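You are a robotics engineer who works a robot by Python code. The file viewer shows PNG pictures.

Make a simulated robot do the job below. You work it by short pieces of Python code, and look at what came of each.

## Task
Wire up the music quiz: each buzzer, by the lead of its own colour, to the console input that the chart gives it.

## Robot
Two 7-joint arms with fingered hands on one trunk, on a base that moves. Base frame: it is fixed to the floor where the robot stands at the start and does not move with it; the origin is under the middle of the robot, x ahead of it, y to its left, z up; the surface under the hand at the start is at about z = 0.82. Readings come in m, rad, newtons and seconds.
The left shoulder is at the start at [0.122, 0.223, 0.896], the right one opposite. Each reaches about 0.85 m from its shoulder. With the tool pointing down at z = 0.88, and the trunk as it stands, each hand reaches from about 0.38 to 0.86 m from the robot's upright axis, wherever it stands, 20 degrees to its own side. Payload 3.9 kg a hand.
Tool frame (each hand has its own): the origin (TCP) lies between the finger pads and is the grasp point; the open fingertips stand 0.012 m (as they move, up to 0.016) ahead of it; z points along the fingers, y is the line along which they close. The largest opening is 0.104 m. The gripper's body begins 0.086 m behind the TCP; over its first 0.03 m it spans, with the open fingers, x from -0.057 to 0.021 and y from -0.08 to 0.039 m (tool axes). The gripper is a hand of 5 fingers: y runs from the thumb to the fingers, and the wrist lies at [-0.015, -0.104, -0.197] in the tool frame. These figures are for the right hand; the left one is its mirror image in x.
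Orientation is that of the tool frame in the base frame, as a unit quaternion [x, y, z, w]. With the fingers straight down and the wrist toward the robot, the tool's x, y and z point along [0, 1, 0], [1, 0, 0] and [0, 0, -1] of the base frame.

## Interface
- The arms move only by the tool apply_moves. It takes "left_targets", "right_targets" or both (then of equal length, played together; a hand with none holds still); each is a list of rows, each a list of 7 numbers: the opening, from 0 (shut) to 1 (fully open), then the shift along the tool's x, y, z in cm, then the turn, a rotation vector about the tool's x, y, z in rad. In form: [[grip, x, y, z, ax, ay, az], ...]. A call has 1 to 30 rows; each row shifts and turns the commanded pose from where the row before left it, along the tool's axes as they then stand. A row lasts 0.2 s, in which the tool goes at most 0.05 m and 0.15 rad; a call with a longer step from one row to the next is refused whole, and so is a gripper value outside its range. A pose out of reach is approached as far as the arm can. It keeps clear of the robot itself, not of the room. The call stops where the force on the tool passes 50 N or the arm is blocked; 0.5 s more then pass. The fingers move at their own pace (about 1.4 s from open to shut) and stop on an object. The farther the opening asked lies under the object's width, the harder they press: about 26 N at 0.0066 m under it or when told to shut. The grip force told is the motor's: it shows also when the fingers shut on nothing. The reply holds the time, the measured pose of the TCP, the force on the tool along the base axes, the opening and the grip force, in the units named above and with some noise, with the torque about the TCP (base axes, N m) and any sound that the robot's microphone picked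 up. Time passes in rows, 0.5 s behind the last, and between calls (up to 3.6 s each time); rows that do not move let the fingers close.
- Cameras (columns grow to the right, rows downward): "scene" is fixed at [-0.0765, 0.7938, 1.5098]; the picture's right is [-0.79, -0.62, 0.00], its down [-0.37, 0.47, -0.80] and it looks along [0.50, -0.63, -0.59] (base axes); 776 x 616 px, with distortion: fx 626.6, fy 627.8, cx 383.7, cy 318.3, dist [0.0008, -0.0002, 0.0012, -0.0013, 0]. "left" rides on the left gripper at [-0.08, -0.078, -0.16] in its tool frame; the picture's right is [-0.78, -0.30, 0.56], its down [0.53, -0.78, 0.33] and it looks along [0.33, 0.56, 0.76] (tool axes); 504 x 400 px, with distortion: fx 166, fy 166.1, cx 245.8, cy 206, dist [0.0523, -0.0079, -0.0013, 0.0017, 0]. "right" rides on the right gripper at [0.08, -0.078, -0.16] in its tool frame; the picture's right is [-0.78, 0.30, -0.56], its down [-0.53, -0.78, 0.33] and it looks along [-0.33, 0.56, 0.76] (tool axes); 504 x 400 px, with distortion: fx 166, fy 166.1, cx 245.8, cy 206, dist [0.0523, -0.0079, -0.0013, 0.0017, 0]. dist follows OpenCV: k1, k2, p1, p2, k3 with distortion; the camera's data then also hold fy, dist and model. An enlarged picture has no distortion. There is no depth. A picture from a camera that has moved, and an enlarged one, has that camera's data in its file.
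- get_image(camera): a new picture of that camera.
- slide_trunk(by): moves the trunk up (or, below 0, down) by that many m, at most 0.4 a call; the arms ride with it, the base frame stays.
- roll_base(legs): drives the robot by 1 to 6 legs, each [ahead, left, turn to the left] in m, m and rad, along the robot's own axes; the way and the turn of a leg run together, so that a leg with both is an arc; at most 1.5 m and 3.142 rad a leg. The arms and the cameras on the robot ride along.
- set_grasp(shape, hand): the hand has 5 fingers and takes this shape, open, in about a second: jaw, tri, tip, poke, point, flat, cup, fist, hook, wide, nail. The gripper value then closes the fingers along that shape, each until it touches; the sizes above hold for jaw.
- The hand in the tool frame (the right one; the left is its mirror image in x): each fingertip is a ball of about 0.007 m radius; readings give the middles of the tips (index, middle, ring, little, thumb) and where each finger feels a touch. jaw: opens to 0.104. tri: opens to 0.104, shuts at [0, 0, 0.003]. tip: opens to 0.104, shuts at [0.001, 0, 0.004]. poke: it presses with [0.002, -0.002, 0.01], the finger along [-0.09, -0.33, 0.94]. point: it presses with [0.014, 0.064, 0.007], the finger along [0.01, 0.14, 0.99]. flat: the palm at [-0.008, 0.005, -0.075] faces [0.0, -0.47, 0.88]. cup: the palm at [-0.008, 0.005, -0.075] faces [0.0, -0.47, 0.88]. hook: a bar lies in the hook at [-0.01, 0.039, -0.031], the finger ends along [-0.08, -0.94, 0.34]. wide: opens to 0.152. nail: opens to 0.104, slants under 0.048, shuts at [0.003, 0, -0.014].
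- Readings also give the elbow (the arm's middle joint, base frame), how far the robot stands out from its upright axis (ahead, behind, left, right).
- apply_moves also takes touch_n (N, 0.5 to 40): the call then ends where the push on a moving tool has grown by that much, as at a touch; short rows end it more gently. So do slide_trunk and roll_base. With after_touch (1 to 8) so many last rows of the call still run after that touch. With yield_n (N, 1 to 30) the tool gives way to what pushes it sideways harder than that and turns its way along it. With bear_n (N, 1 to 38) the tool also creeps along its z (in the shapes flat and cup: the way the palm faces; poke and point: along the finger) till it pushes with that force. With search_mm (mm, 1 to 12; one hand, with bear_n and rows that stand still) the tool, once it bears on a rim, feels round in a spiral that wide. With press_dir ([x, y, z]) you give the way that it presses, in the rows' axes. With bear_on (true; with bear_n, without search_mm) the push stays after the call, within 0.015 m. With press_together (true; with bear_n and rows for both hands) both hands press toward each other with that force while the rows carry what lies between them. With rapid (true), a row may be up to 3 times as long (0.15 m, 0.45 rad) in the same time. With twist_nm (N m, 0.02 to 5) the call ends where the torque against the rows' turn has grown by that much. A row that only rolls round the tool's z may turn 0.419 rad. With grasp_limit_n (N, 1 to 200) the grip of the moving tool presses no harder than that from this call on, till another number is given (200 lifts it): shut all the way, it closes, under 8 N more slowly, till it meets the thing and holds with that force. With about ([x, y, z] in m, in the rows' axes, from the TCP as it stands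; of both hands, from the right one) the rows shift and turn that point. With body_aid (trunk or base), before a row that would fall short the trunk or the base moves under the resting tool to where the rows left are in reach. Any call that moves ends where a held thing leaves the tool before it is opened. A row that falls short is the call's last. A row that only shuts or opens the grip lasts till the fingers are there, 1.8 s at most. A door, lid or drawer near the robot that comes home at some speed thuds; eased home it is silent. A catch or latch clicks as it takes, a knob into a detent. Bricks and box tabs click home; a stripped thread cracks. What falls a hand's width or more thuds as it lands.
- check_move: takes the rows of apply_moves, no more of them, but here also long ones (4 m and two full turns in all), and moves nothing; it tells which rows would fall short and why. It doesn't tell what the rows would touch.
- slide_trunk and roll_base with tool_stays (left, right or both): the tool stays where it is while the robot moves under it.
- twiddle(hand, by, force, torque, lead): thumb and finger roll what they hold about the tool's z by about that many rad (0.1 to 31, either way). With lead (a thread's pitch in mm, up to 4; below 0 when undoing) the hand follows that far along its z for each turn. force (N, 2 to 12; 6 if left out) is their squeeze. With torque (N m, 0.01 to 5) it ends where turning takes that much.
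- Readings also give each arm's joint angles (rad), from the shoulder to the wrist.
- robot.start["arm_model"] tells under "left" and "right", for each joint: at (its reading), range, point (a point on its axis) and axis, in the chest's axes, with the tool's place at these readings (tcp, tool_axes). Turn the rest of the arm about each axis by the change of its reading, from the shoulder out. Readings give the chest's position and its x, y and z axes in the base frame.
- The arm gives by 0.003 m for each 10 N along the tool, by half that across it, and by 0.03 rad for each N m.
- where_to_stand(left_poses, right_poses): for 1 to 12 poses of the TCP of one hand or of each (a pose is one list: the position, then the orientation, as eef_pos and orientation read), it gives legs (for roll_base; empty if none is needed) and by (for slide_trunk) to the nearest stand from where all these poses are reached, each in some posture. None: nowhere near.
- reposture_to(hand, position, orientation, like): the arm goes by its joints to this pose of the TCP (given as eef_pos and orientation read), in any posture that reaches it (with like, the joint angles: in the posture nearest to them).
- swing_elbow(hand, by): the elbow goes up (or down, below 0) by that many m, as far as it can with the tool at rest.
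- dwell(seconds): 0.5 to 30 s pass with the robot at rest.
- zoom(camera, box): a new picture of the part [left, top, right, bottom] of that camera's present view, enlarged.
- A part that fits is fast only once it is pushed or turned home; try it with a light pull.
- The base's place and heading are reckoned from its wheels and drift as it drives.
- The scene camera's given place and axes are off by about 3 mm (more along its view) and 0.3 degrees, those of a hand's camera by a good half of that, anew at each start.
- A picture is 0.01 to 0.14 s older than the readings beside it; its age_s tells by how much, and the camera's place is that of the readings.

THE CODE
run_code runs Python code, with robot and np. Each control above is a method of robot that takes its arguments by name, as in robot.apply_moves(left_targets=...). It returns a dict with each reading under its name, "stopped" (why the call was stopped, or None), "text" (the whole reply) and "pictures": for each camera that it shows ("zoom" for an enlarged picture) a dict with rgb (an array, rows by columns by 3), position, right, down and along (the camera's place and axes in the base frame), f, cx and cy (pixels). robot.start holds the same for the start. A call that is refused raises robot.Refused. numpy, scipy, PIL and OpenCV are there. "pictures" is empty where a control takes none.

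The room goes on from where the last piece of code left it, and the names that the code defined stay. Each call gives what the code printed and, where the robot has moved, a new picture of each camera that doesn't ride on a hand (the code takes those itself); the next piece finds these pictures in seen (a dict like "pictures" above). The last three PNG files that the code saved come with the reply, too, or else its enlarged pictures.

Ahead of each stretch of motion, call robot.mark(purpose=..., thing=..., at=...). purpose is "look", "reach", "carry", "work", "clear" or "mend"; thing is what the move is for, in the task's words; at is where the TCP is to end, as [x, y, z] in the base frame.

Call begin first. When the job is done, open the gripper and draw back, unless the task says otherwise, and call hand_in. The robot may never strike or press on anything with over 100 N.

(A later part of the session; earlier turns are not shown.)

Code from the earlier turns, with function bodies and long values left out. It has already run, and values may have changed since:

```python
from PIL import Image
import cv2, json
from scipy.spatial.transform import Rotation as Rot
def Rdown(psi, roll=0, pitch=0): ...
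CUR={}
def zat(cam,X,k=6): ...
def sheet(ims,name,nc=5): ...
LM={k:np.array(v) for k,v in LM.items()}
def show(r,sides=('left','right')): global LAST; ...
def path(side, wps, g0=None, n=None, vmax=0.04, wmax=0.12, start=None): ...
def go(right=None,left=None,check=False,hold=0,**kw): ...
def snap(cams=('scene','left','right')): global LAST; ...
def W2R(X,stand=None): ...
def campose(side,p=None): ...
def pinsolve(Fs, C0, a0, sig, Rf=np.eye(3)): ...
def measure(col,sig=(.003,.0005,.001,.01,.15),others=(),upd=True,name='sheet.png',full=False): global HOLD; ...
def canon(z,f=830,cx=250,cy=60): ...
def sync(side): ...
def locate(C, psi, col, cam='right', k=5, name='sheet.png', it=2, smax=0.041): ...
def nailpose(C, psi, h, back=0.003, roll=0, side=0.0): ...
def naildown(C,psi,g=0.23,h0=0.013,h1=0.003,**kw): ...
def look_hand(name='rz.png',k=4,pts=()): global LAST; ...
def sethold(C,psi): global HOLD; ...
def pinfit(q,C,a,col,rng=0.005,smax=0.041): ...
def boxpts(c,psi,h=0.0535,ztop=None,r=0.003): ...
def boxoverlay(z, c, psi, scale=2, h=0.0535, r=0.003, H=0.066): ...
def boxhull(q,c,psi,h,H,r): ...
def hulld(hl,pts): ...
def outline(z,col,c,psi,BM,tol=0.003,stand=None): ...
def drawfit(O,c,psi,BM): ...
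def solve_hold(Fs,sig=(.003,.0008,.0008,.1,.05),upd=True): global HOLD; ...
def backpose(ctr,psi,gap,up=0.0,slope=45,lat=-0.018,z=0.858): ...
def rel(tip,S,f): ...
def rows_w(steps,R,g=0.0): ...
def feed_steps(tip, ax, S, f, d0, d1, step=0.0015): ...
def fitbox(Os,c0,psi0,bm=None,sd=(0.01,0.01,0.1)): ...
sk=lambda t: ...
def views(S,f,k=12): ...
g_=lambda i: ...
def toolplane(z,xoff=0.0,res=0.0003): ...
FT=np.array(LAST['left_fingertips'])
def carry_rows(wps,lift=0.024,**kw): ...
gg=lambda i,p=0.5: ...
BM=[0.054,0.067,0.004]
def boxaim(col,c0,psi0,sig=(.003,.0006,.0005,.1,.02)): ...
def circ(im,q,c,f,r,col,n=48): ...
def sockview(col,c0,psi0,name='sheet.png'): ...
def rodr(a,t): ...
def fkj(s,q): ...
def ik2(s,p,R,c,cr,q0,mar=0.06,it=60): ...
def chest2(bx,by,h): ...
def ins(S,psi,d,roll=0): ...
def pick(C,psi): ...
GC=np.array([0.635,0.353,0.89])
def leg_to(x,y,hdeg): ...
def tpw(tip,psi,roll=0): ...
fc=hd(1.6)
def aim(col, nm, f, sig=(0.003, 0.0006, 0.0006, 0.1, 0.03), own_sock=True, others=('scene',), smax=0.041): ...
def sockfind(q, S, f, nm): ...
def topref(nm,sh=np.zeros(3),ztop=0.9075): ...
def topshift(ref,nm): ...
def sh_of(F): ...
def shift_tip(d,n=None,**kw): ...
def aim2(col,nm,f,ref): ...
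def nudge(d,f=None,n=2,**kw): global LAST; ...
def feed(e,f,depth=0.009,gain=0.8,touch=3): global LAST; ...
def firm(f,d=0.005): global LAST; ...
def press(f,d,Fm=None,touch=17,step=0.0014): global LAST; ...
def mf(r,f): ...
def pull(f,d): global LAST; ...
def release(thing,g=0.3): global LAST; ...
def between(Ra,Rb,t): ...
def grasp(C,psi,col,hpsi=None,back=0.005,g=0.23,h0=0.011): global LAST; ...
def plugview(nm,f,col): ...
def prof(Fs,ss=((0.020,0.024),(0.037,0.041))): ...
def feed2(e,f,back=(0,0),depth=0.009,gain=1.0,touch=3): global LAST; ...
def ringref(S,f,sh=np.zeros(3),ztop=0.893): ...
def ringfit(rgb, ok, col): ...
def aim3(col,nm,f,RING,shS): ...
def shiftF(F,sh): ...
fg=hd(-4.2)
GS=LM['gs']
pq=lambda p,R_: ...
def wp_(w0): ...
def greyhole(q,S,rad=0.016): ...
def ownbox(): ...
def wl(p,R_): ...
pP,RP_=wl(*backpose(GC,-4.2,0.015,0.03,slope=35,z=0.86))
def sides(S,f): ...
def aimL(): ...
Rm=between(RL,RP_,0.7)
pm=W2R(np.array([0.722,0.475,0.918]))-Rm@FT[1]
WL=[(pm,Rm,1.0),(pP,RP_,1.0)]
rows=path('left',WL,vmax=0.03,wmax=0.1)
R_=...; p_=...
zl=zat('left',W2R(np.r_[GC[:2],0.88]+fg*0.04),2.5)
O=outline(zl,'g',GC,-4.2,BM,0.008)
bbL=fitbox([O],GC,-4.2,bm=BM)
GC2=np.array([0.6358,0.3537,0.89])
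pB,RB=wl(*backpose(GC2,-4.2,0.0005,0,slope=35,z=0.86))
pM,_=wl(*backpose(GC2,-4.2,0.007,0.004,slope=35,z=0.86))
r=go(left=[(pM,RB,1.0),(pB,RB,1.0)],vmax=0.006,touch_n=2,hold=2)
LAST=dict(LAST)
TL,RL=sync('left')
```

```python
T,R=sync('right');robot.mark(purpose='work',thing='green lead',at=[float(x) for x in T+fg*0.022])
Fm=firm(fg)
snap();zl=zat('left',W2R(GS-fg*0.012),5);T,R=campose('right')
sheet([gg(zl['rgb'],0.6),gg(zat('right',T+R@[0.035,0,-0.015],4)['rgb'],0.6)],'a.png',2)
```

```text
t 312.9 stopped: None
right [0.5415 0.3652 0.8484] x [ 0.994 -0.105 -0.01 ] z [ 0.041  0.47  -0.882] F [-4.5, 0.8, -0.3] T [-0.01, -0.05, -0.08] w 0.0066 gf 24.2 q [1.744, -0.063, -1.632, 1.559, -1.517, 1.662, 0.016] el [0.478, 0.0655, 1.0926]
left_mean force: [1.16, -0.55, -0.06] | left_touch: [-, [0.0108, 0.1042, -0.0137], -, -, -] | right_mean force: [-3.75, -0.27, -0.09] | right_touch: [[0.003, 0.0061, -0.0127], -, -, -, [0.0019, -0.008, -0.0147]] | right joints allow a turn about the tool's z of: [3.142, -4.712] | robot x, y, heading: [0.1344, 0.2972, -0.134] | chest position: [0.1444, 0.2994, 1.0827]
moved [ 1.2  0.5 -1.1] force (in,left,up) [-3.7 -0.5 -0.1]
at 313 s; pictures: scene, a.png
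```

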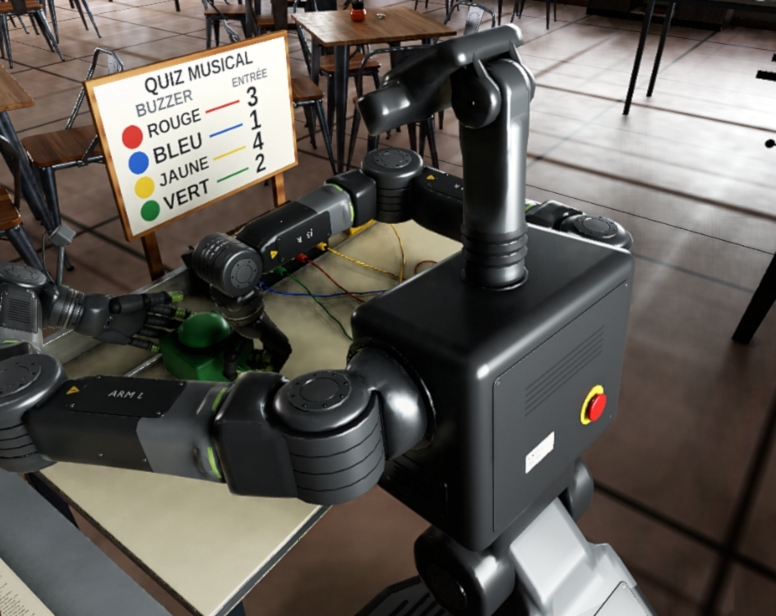

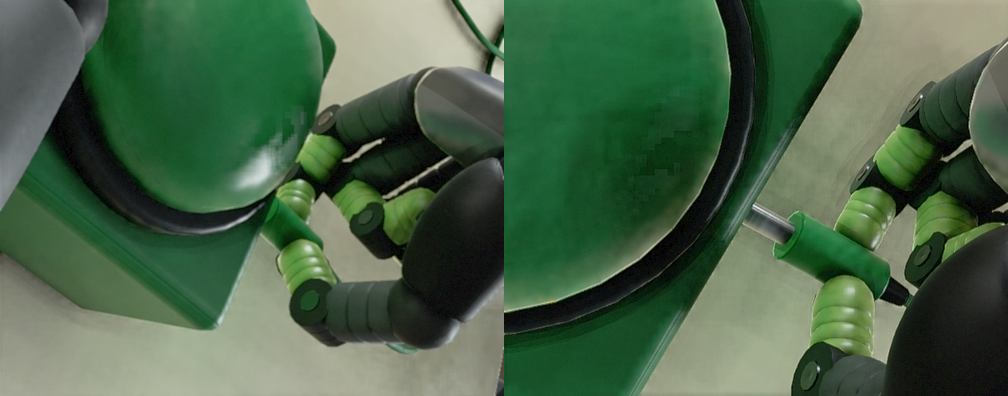

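```python
T,R=sync('right');TL,RL=sync('left');n=19
r=show(robot.apply_moves(right_targets=rows_w([fg*0.00125]*n+[fg*0]*2,R),left_targets=rows_w([-fg*0.00065]*n+[fg*0]*2,RL,1.0),touch_n=20),('right','left'));LAST=dict(LAST)
print('moved',rel(sync('right')[0],T,fg)*1e3,rel(sync('left')[0],TL,fg)*1e3)
snap();zl=zat('left',W2R(GS-fg*0.012),4);T,R=campose('right')
sheet([gg(zl['rgb'],0.6),gg(zat('right',T+R@[0.035,0,-0.015],4)['rgb'],0.6)],'a.png',2)
```

```text
t 317.4 stopped: None
right [0.5595 0.3644 0.8493] x [ 0.995 -0.102 -0.013] z [ 0.036  0.47  -0.882] F [-13.7, 1.7, 2.1] T [-0.02, -0.18, -0.13] w 0.0067 gf 23.6 q [1.745, -0.07, -1.634, 1.489, -1.518, 1.663, -0.051] el [0.4796, 0.0707, 1.0926]
left [0.6328 0.4027 0.9209] x [ 0.05   0.576 -0.816] z [-0.915 -0.302 -0.269] F [16.0, -3.8, -2.0] T [-0.07, -0.71, 0.89] w 0.0001 gf 0.0 q [1.564, 0.714, -1.518, 1.077, 2.508, -1.621, 0.161] el [0.4955, 0.675, 1.0459]
left_mean force: [15.68, -2.61, -2.21] | left_touch: [[-0.0115, 0.0938, -0.0208], [0.0114, 0.1037, -0.0167], [0.0322, 0.0962, -0.0203], -, -] | right_mean force: [-13.35, 1.49, 1.67] | right_touch: [[0.0028, 0.005, -0.012], -, -, -, [0.0003, -0.0078, -0.0135]] | left joints allow a turn about the tool's z of: [0.873, -1.396] | right joints allow a turn about the tool's z of: [3.316, -4.538] | robot x, y, heading: [0.1345, 0.2972, -0.134] | chest position: [0.1453, 0.2984, 1.0833] | heard: snap
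moved [19.9657  0.2679  1.2975] [-4.9263 -0.0967  0.3106]
at 317 s; pictures: scene, a.png
```

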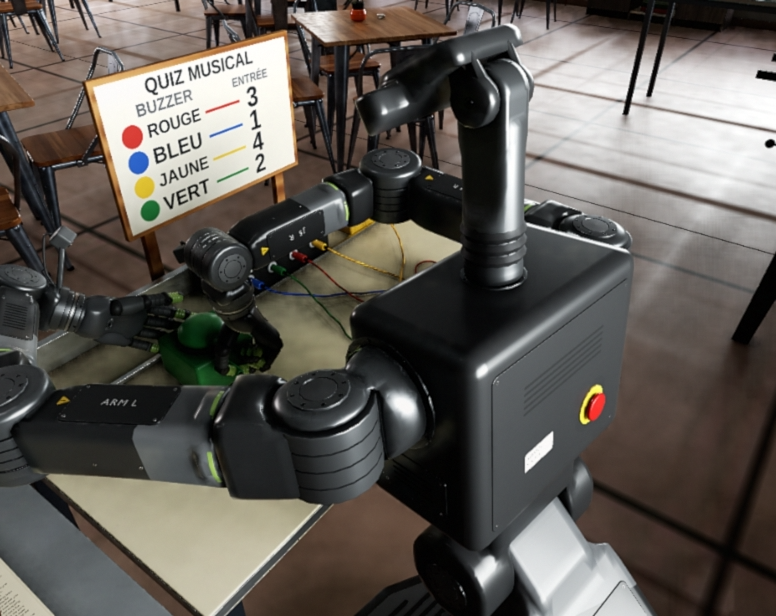

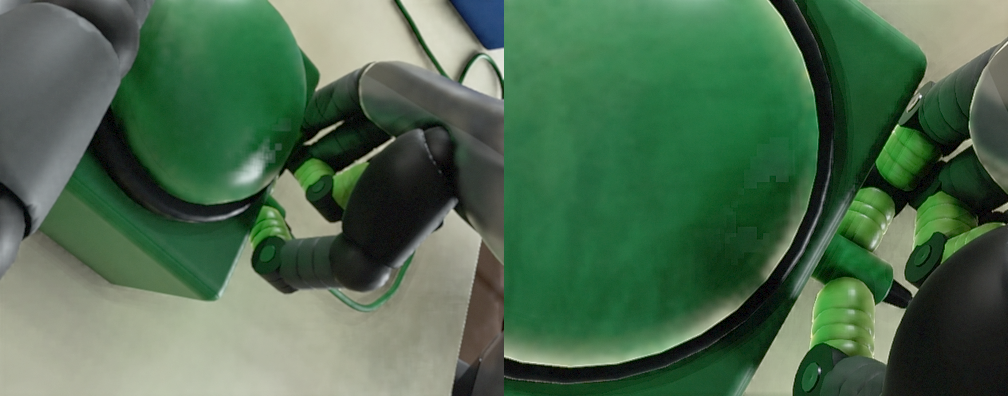

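```python
T,R=sync('right');TL,RL=sync('left');n=6
robot.mark(purpose='work',thing='green lead',at=[float(x) for x in T-fg*0.005])
r=show(robot.apply_moves(right_targets=rows_w([-fg*0.0108/n]*n+[fg*0]*2,R),left_targets=rows_w([fg*0.021/n]*n+[fg*0]*2,RL,1.0)),('right','left'));LAST=dict(LAST)
print('moved',rel(sync('right')[0],T,fg)*1e3,rel(sync('left')[0],TL,fg)*1e3)
snap();T,R=campose('right')
sheet([gg(zat('right',T+R@[0.035,0,-0.015],4)['rgb'],0.6)],'a.png',2)
```

```text
t 319.4 stopped: None
right [0.5561 0.365  0.8483] x [ 0.994 -0.105 -0.01 ] z [ 0.041  0.47  -0.882] F [3.4, 1.9, 1.5] T [-0.04, 0.01, 0.07] w 0.0066 gf 23.4 q [1.745, -0.066, -1.632, 1.508, -1.522, 1.663, -0.031] el [0.4781, 0.0694, 1.0892]
left [0.6459 0.3989 0.9188] x [ 0.048  0.574 -0.818] z [-0.932 -0.269 -0.244] F [-0.2, -0.2, 0.0] T [0.01, -0.01, -0.03] w 0.0959 gf 0.0 q [1.56, 0.621, -1.515, 0.916, 2.505, -1.719, 0.119] el [0.5067, 0.6487, 1.0399]
left_mean force: [-0.21, -0.1, -0.19] | right_mean force: [3.34, 1.43, 1.45] | right_touch: [[0.0024, 0.0056, -0.0118], -, -, -, [0.0028, -0.0089, -0.0139]] | left joints allow a turn about the tool's z of: [0.698, -1.222] | right joints allow a turn about the tool's z of: [5.061, -4.712] | robot x, y, heading: [0.1345, 0.2973, -0.134] | chest position: [0.1452, 0.2988, 1.0833]
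moved [-3.364  -1.1722  0.2783] [12.6941 -0.5466 -1.72  ]
at 319 s; pictures: scene, a.png
```

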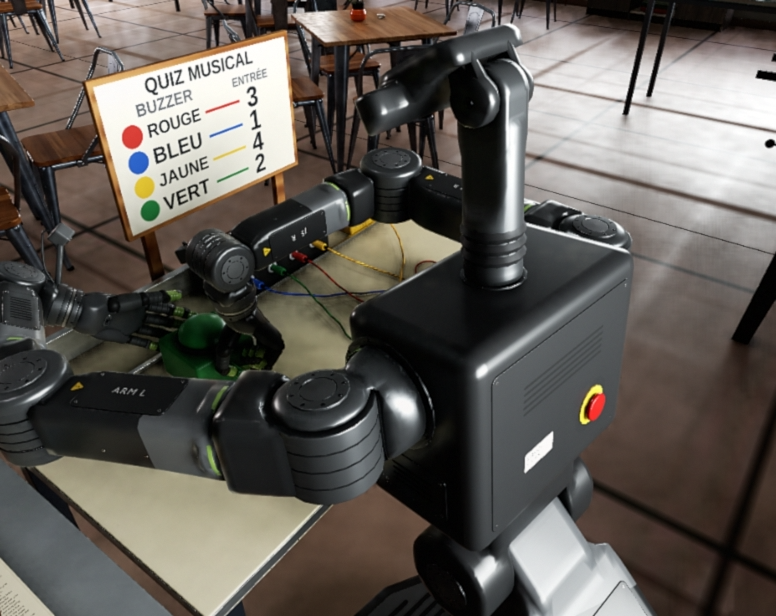

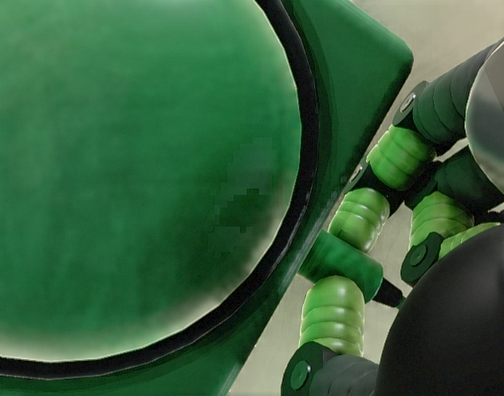

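```python
T0,R0=sync('right');TL,RL=sync('left');w0=(T0-R0[:,2]*0.03-R0[:,0]*0.015,R0,0.3)
Rf=Rdown(80);RLf=Rdown(86)
def wr_(w0): return [w0,(np.array([0.49,0.32,0.96]),between(R0,Rf,0.15),0.6),(np.array([0.46,0.16,1.03]),between(R0,Rf,0.6),1.0),(np.array([0.425,-0.01,1.04]),Rf,1.0)]
WL=[(TL+fg*0.008+[0,0.02,0.035],RL,1.0),(np.array([0.635,0.52,0.995]),between(RL,RLf,0.35),1.0),(np.array([0.55,0.64,1.03]),RLf,1.0)]
r=go(right=wr_(w0),left=WL,vmax=0.035,wmax=0.11,check=True)
n=max(len(path('right',wr_(w0),vmax=0.035,wmax=0.11)),len(path('left',WL,vmax=0.035,wmax=0.11)))
rows=path('left',WL,n=n,vmax=0.035,wmax=0.11);p_,R_=TL.copy(),RL.copy()
for rw in rows[:12]:
    p_=p_+R_@np.array(rw[1:4])/100;R_=R_@Rot.from_rotvec(rw[4:]).as_matrix();tt=p_+FT@R_.T;print(tt[[0,1,3,4]].round(3).tolist())
c,cr=chest2(0.1345,0.2972,-7.7);q=np.array(LAST['right_joint angles'])
for p_,R_,g in wr_(w0):
    q,e_,P_=ik2('right',p_,R_,c,cr,q);print(q.round(2),round(e_*1e3,1),P_[3].round(2))
```

```text
21 rows: every row is in reach
left fingertips at the last pose, as now bent (base frame): [[0.643, 0.62, 1.055], [0.656, 0.642, 1.051], [0.648, 0.665, 1.055], [0.627, 0.688, 1.068], [0.602, 0.594, 1.078]]
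right fingertips at the last pose, as now bent (base frame): [[0.434, -0.007, 1.055], [0.422, -0.017, 1.099], [0.417, -0.034, 1.106], [0.413, -0.045, 1.112], [0.413, -0.004, 1.056]]
[[0.707, 0.329, 0.891], [0.705, 0.334, 0.866], [0.711, 0.387, 0.85], [0.711, 0.349, 0.941]]
[[0.711, 0.338, 0.91], [0.71, 0.343, 0.885], [0.716, 0.396, 0.869], [0.716, 0.358, 0.961]]
[[0.715, 0.354, 0.925], [0.714, 0.359, 0.9], [0.72, 0.412, 0.885], [0.717, 0.373, 0.976]]
[[0.718, 0.373, 0.935], [0.718, 0.379, 0.91], [0.723, 0.433, 0.898], [0.716, 0.39, 0.987]]
[[0.719, 0.394, 0.944], [0.721, 0.401, 0.919], [0.725, 0.456, 0.91], [0.714, 0.408, 0.996]]
[[0.719, 0.415, 0.952], [0.722, 0.424, 0.928], [0.725, 0.479, 0.921], [0.711, 0.427, 1.004]]
[[0.719, 0.436, 0.959], [0.723, 0.446, 0.935], [0.725, 0.501, 0.931], [0.707, 0.445, 1.011]]
[[0.718, 0.455, 0.966], [0.723, 0.466, 0.943], [0.723, 0.522, 0.942], [0.702, 0.462, 1.017]]
[[0.717, 0.473, 0.973], [0.723, 0.485, 0.951], [0.721, 0.54, 0.952], [0.698, 0.476, 1.024]]
[[0.715, 0.489, 0.981], [0.722, 0.502, 0.96], [0.719, 0.558, 0.963], [0.693, 0.49, 1.03]]
[[0.712, 0.505, 0.988], [0.72, 0.52, 0.969], [0.715, 0.575, 0.974], [0.687, 0.503, 1.036]]
[[0.709, 0.521, 0.996], [0.717, 0.536, 0.978], [0.709, 0.591, 0.985], [0.68, 0.516, 1.042]]
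[ 1.79 -0.02 -1.59  1.6  -1.48  1.7   0.01] 0.0 [0.48 0.05 1.11]
[ 1.95  0.06 -1.46  1.82 -1.35  1.84 -0.05] 0.0 [0.47 0.03 1.16]
[ 2.12  0.56 -1.34  2.25 -1.4   1.94 -0.81] 0.0 [ 0.39 -0.12  1.2 ]
[ 2.01  1.34 -1.11  2.45 -1.52  1.74 -2.  ] 5.6 [ 0.2  -0.25  1.11]
at 319 s; pictures: scene
```

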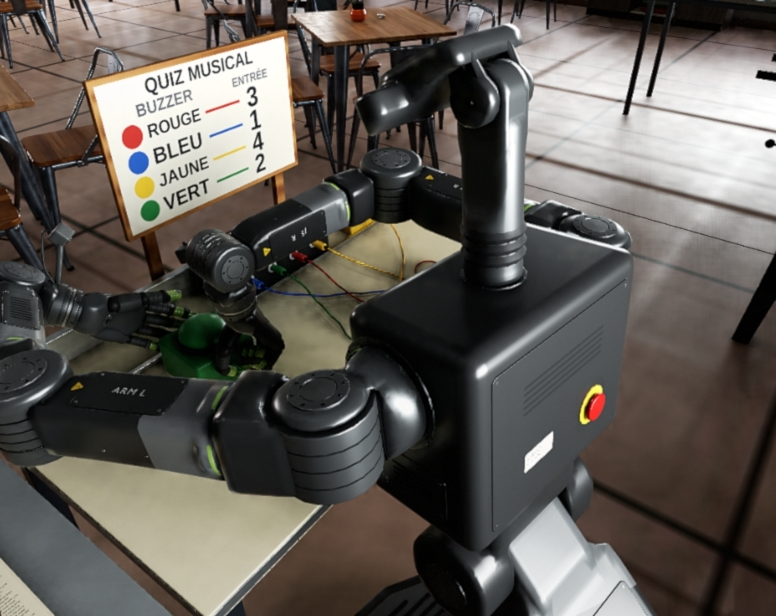

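```python
Rf=Rdown(82);pf=np.array([0.42,-0.11,1.04])
def wr_(w0): return [w0,(np.array([0.495,0.31,0.96]),between(R0,Rf,0.12),0.6),(np.array([0.475,0.10,1.03]),between(R0,Rf,0.6),1.0),(pf,Rf,1.0)]
r=go(right=wr_(w0),left=WL,vmax=0.035,wmax=0.11,check=True)
if 'every row is in reach' in r['text']:
    w0=release('green lead')
    robot.mark(purpose='clear',thing='green lead',at=[float(x) for x in pf])
    r=go(right=wr_(w0),left=WL,vmax=0.035,wmax=0.11,hold=1);LAST=dict(LAST);snap()
    Image.fromarray(cv2.resize(gg(CUR['right']['rgb'],0.8),None,fx=2.5,fy=2.5,interpolation=cv2.INTER_CUBIC)).save('a.png')
    Image.fromarray(cv2.resize(gg(CUR['left']['rgb'],0.8),None,fx=2,fy=2,interpolation=cv2.INTER_CUBIC)).save('b.png')
```

```text
22 rows: every row is in reach
left fingertips at the last pose, as now bent (base frame): [[0.644, 0.62, 1.055], [0.656, 0.642, 1.051], [0.649, 0.665, 1.055], [0.627, 0.688, 1.068], [0.603, 0.594, 1.078]]
right fingertips at the last pose, as now bent (base frame): [[0.429, -0.107, 1.054], [0.417, -0.117, 1.098], [0.413, -0.134, 1.105], [0.409, -0.145, 1.111], [0.407, -0.105, 1.055]]
t 321.4 stopped: None
left_mean force: [0.04, 0.09, 0.15] | right_mean force: [0.24, 0.42, 0.73] | right joints allow a turn about the tool's z of: [5.061, -4.712] | robot x, y, heading: [0.1345, 0.2972, -0.134] | chest position: [0.1449, 0.2985, 1.0833]
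t 327.3 stopped: None
right [ 0.4212 -0.11    1.0416] x [0.137 0.991 0.002] z [ 0.002  0.001 -1.   ] F [0.4, 0.4, -0.5] T [0.01, 0.0, 0.01] w 0.104 gf 0.1 q [2.304, 1.642, -1.459, 2.306, -1.525, 1.614, -2.475] el [0.1022, -0.2539, 1.0762]
left [0.5511 0.6406 1.0309] x [ 0.071  0.998 -0.002] z [-0.004 -0.001 -1.   ] F [0.4, -0.1, -0.3] T [-0.01, 0.02, -0.03] w 0.0002 gf 0.0 q [2.096, 1.646, -1.351, 2.211, 1.534, -1.557, 0.623] el [0.2509, 0.8411, 1.0808]
left joints allow a turn about the tool's z of: [2.618, -2.094] | right joints allow a turn about the tool's z of: [0.698, -0.349] | robot x, y, heading: [0.1345, 0.2972, -0.134] | chest position: [0.1423, 0.2967, 1.0801]
at 327 s; pictures: scene, a.png, b.png
```

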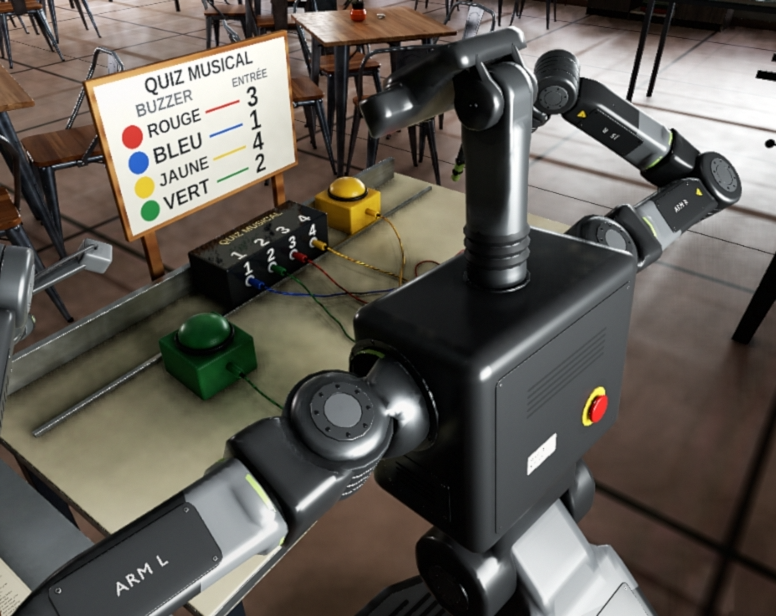

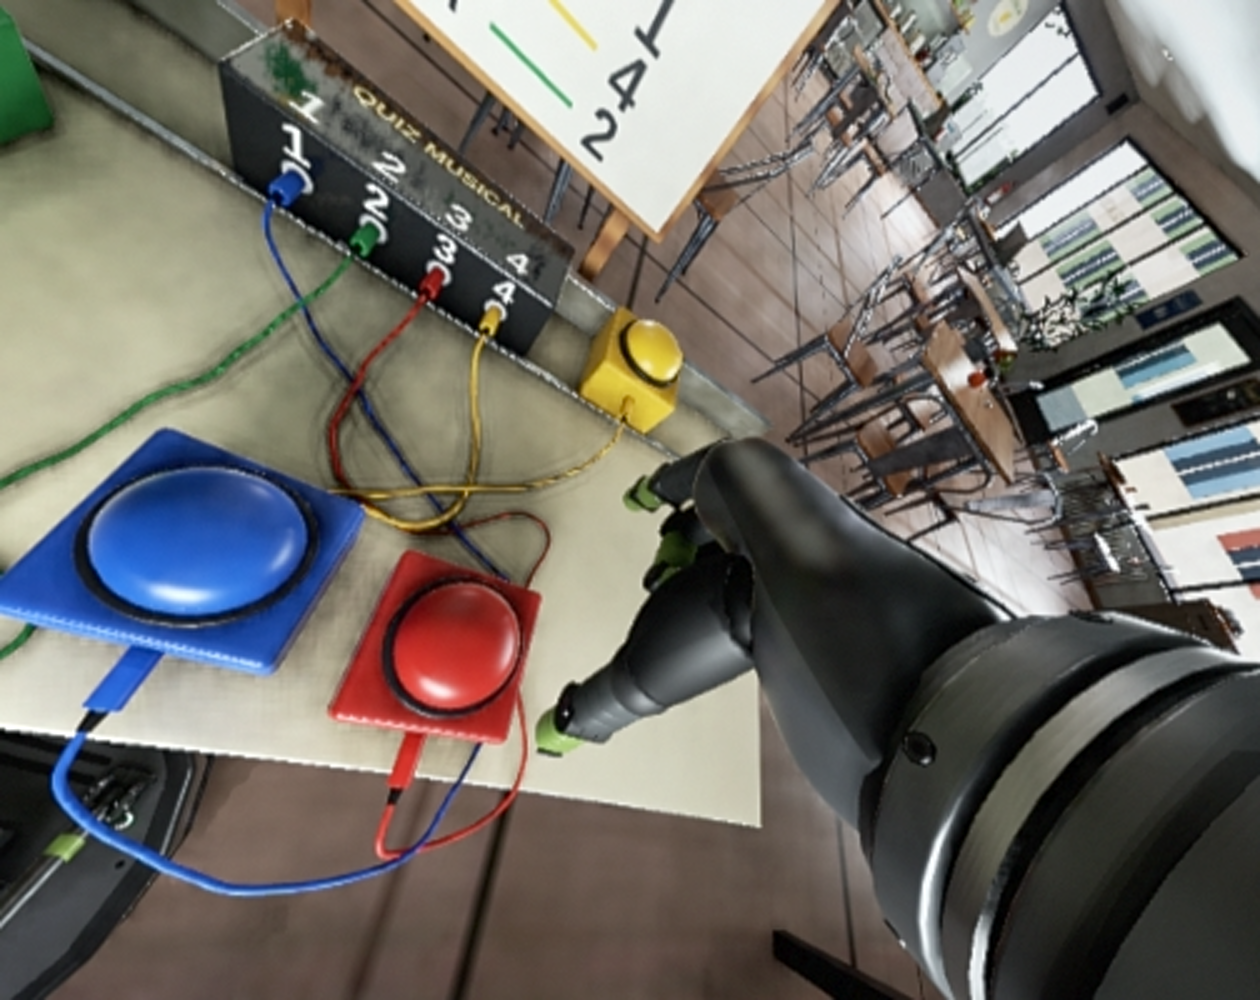

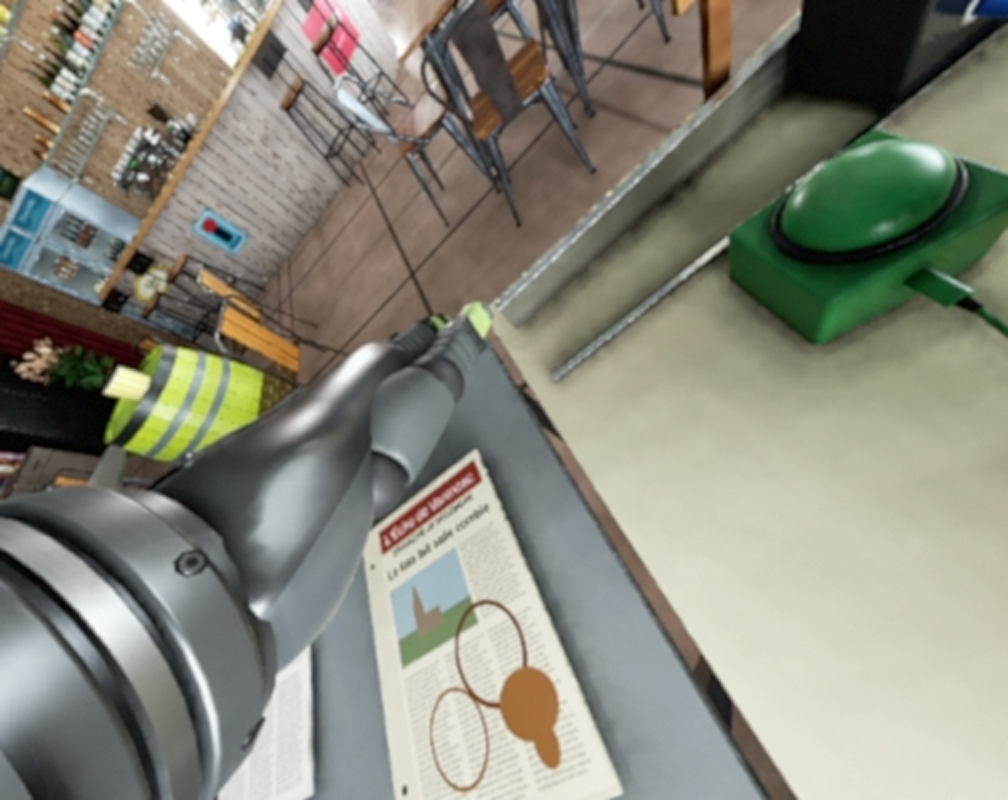

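```python
A=zat('scene',(LM['c2']+LM['c3'])/2-fc*0.015,5.5)['rgb'];B=zat('scene',LM['ys']-fc*0.015,12)['rgb'];Cc=zat('scene',GS-fg*0.015,9)['rgb'];D=zat('scene',np.array([0.89,0.14,1.09]),2.6)['rgb']
sheet([gg(A,0.65),gg(B,0.8),gg(Cc,0.6),D],'a.png',2)
E=zat('right',W2R(np.array([0.35,0.06,0.861])),6)['rgb'];F_=zat('right',W2R(np.array([0.34,-0.092,0.861])),8)['rgb'];G=zat('left',W2R(GS-fg*0.015),6)['rgb'];H_=zat('right',W2R(LM['ys']-fc*0.015),12)['rgb']
sheet([gg(E,0.8),gg(F_,0.8),gg(G,0.6),gg(H_,0.9)],'b.png',2)
for col,c0,p0 in (('r',np.array([0.408,-0.092,0.89]),0),('b',np.array([0.42,0.06,0.89]),0)):
    try:
        zb=zat('right',W2R(c0),2.5);O=outline(zb,col,c0,p0,BM,0.012);print(col,fitbox([O],c0,p0,bm=BM,sd=(0.02,0.02,0.3)),len(O['pts']))
    except Exception as ex: print(col,ex)
print({k:np.round(v,3) for k,v in LM.items() if k in('rs','bs')})
```

```text
r (array([ 0.4123, -0.0913,  0.89  ]), np.float64(3.0914746770555195), np.float64(0.46944854725331164)) 266
b (array([0.4226, 0.0567, 0.89  ]), np.float64(0.018202187921385414), np.float64(0.17324933536535864)) 275
{'bs': array([0.366, 0.054, 0.861]), 'rs': array([ 0.379, -0.094,  0.861])}
at 327 s; pictures: a.png, b.png
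```

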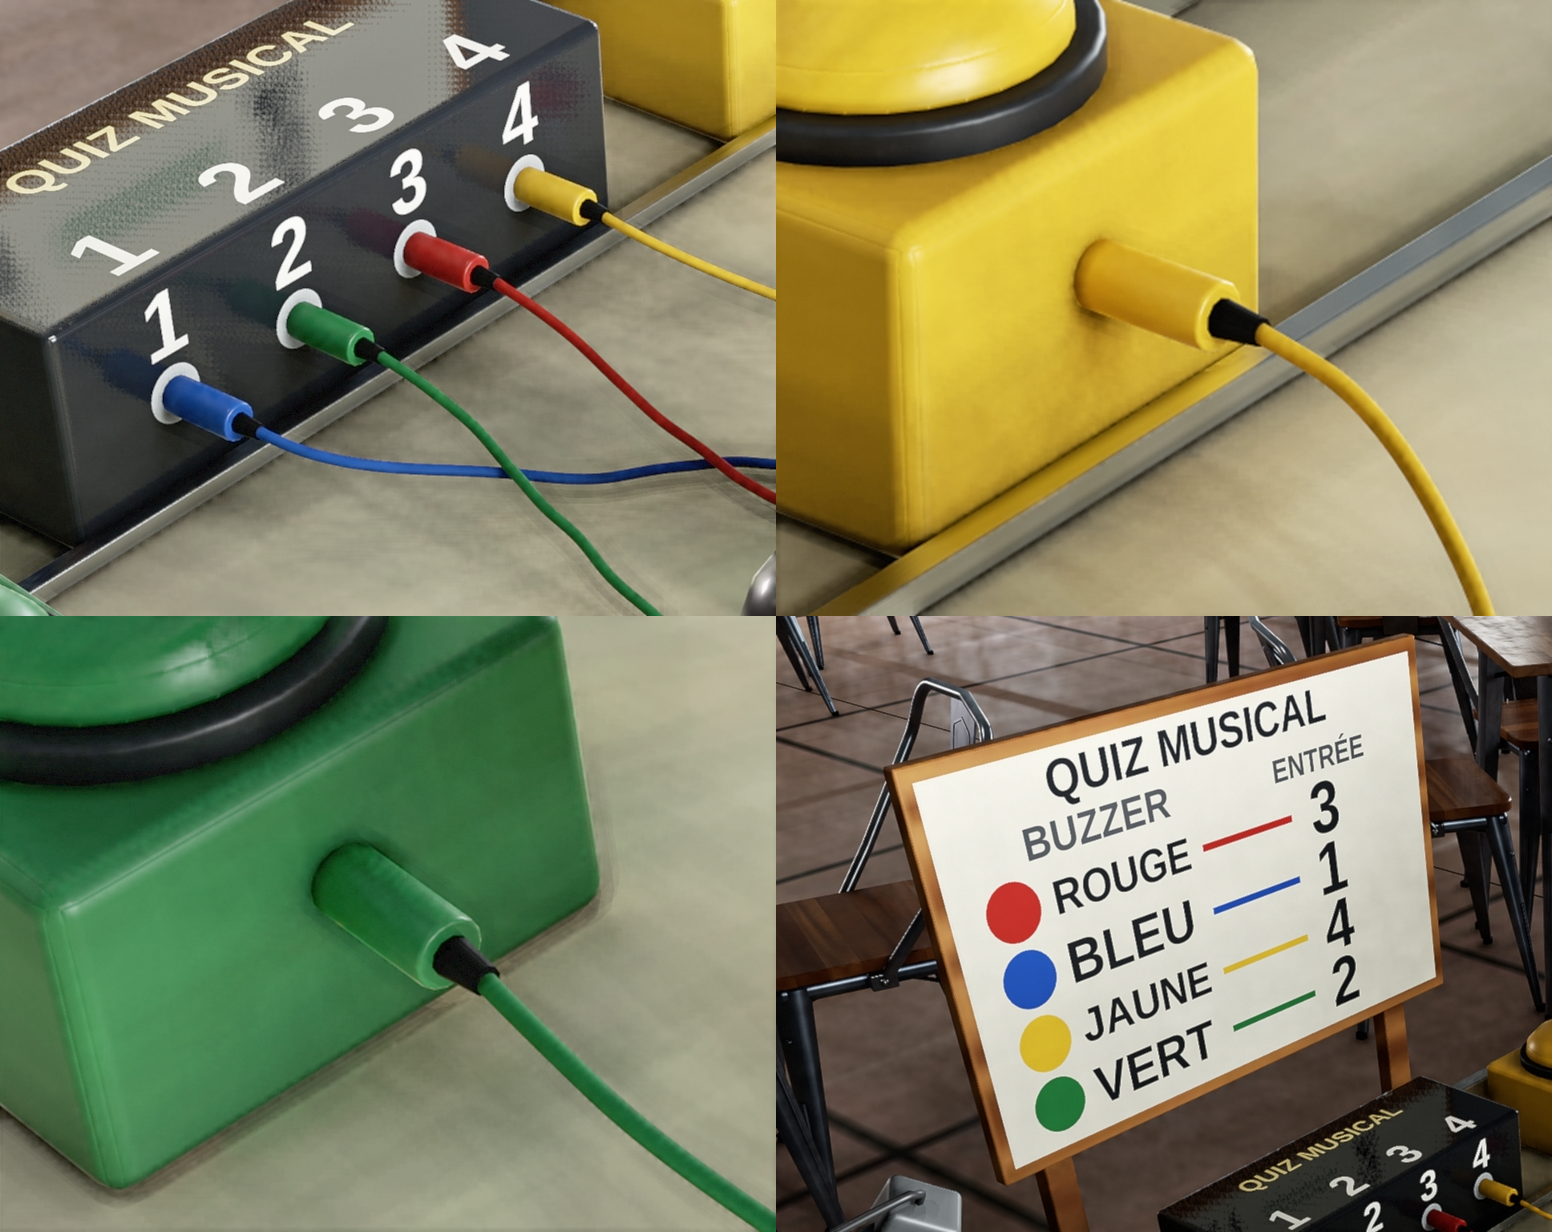

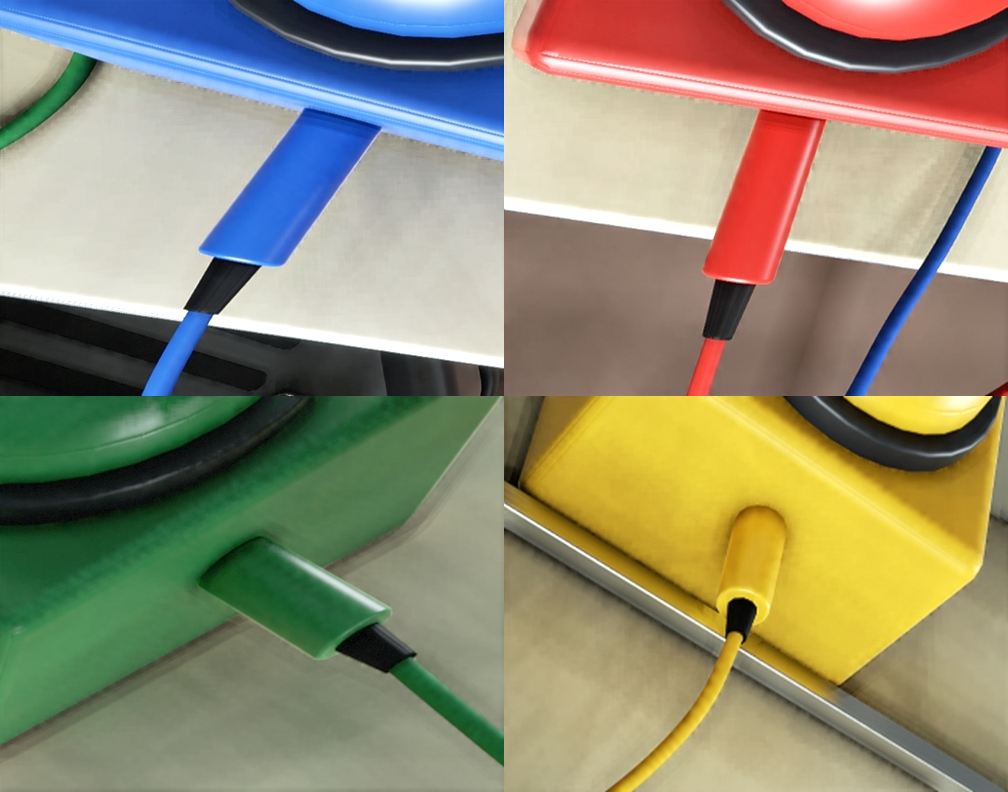

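Request:
hand_in()

```text
Handed in.
```

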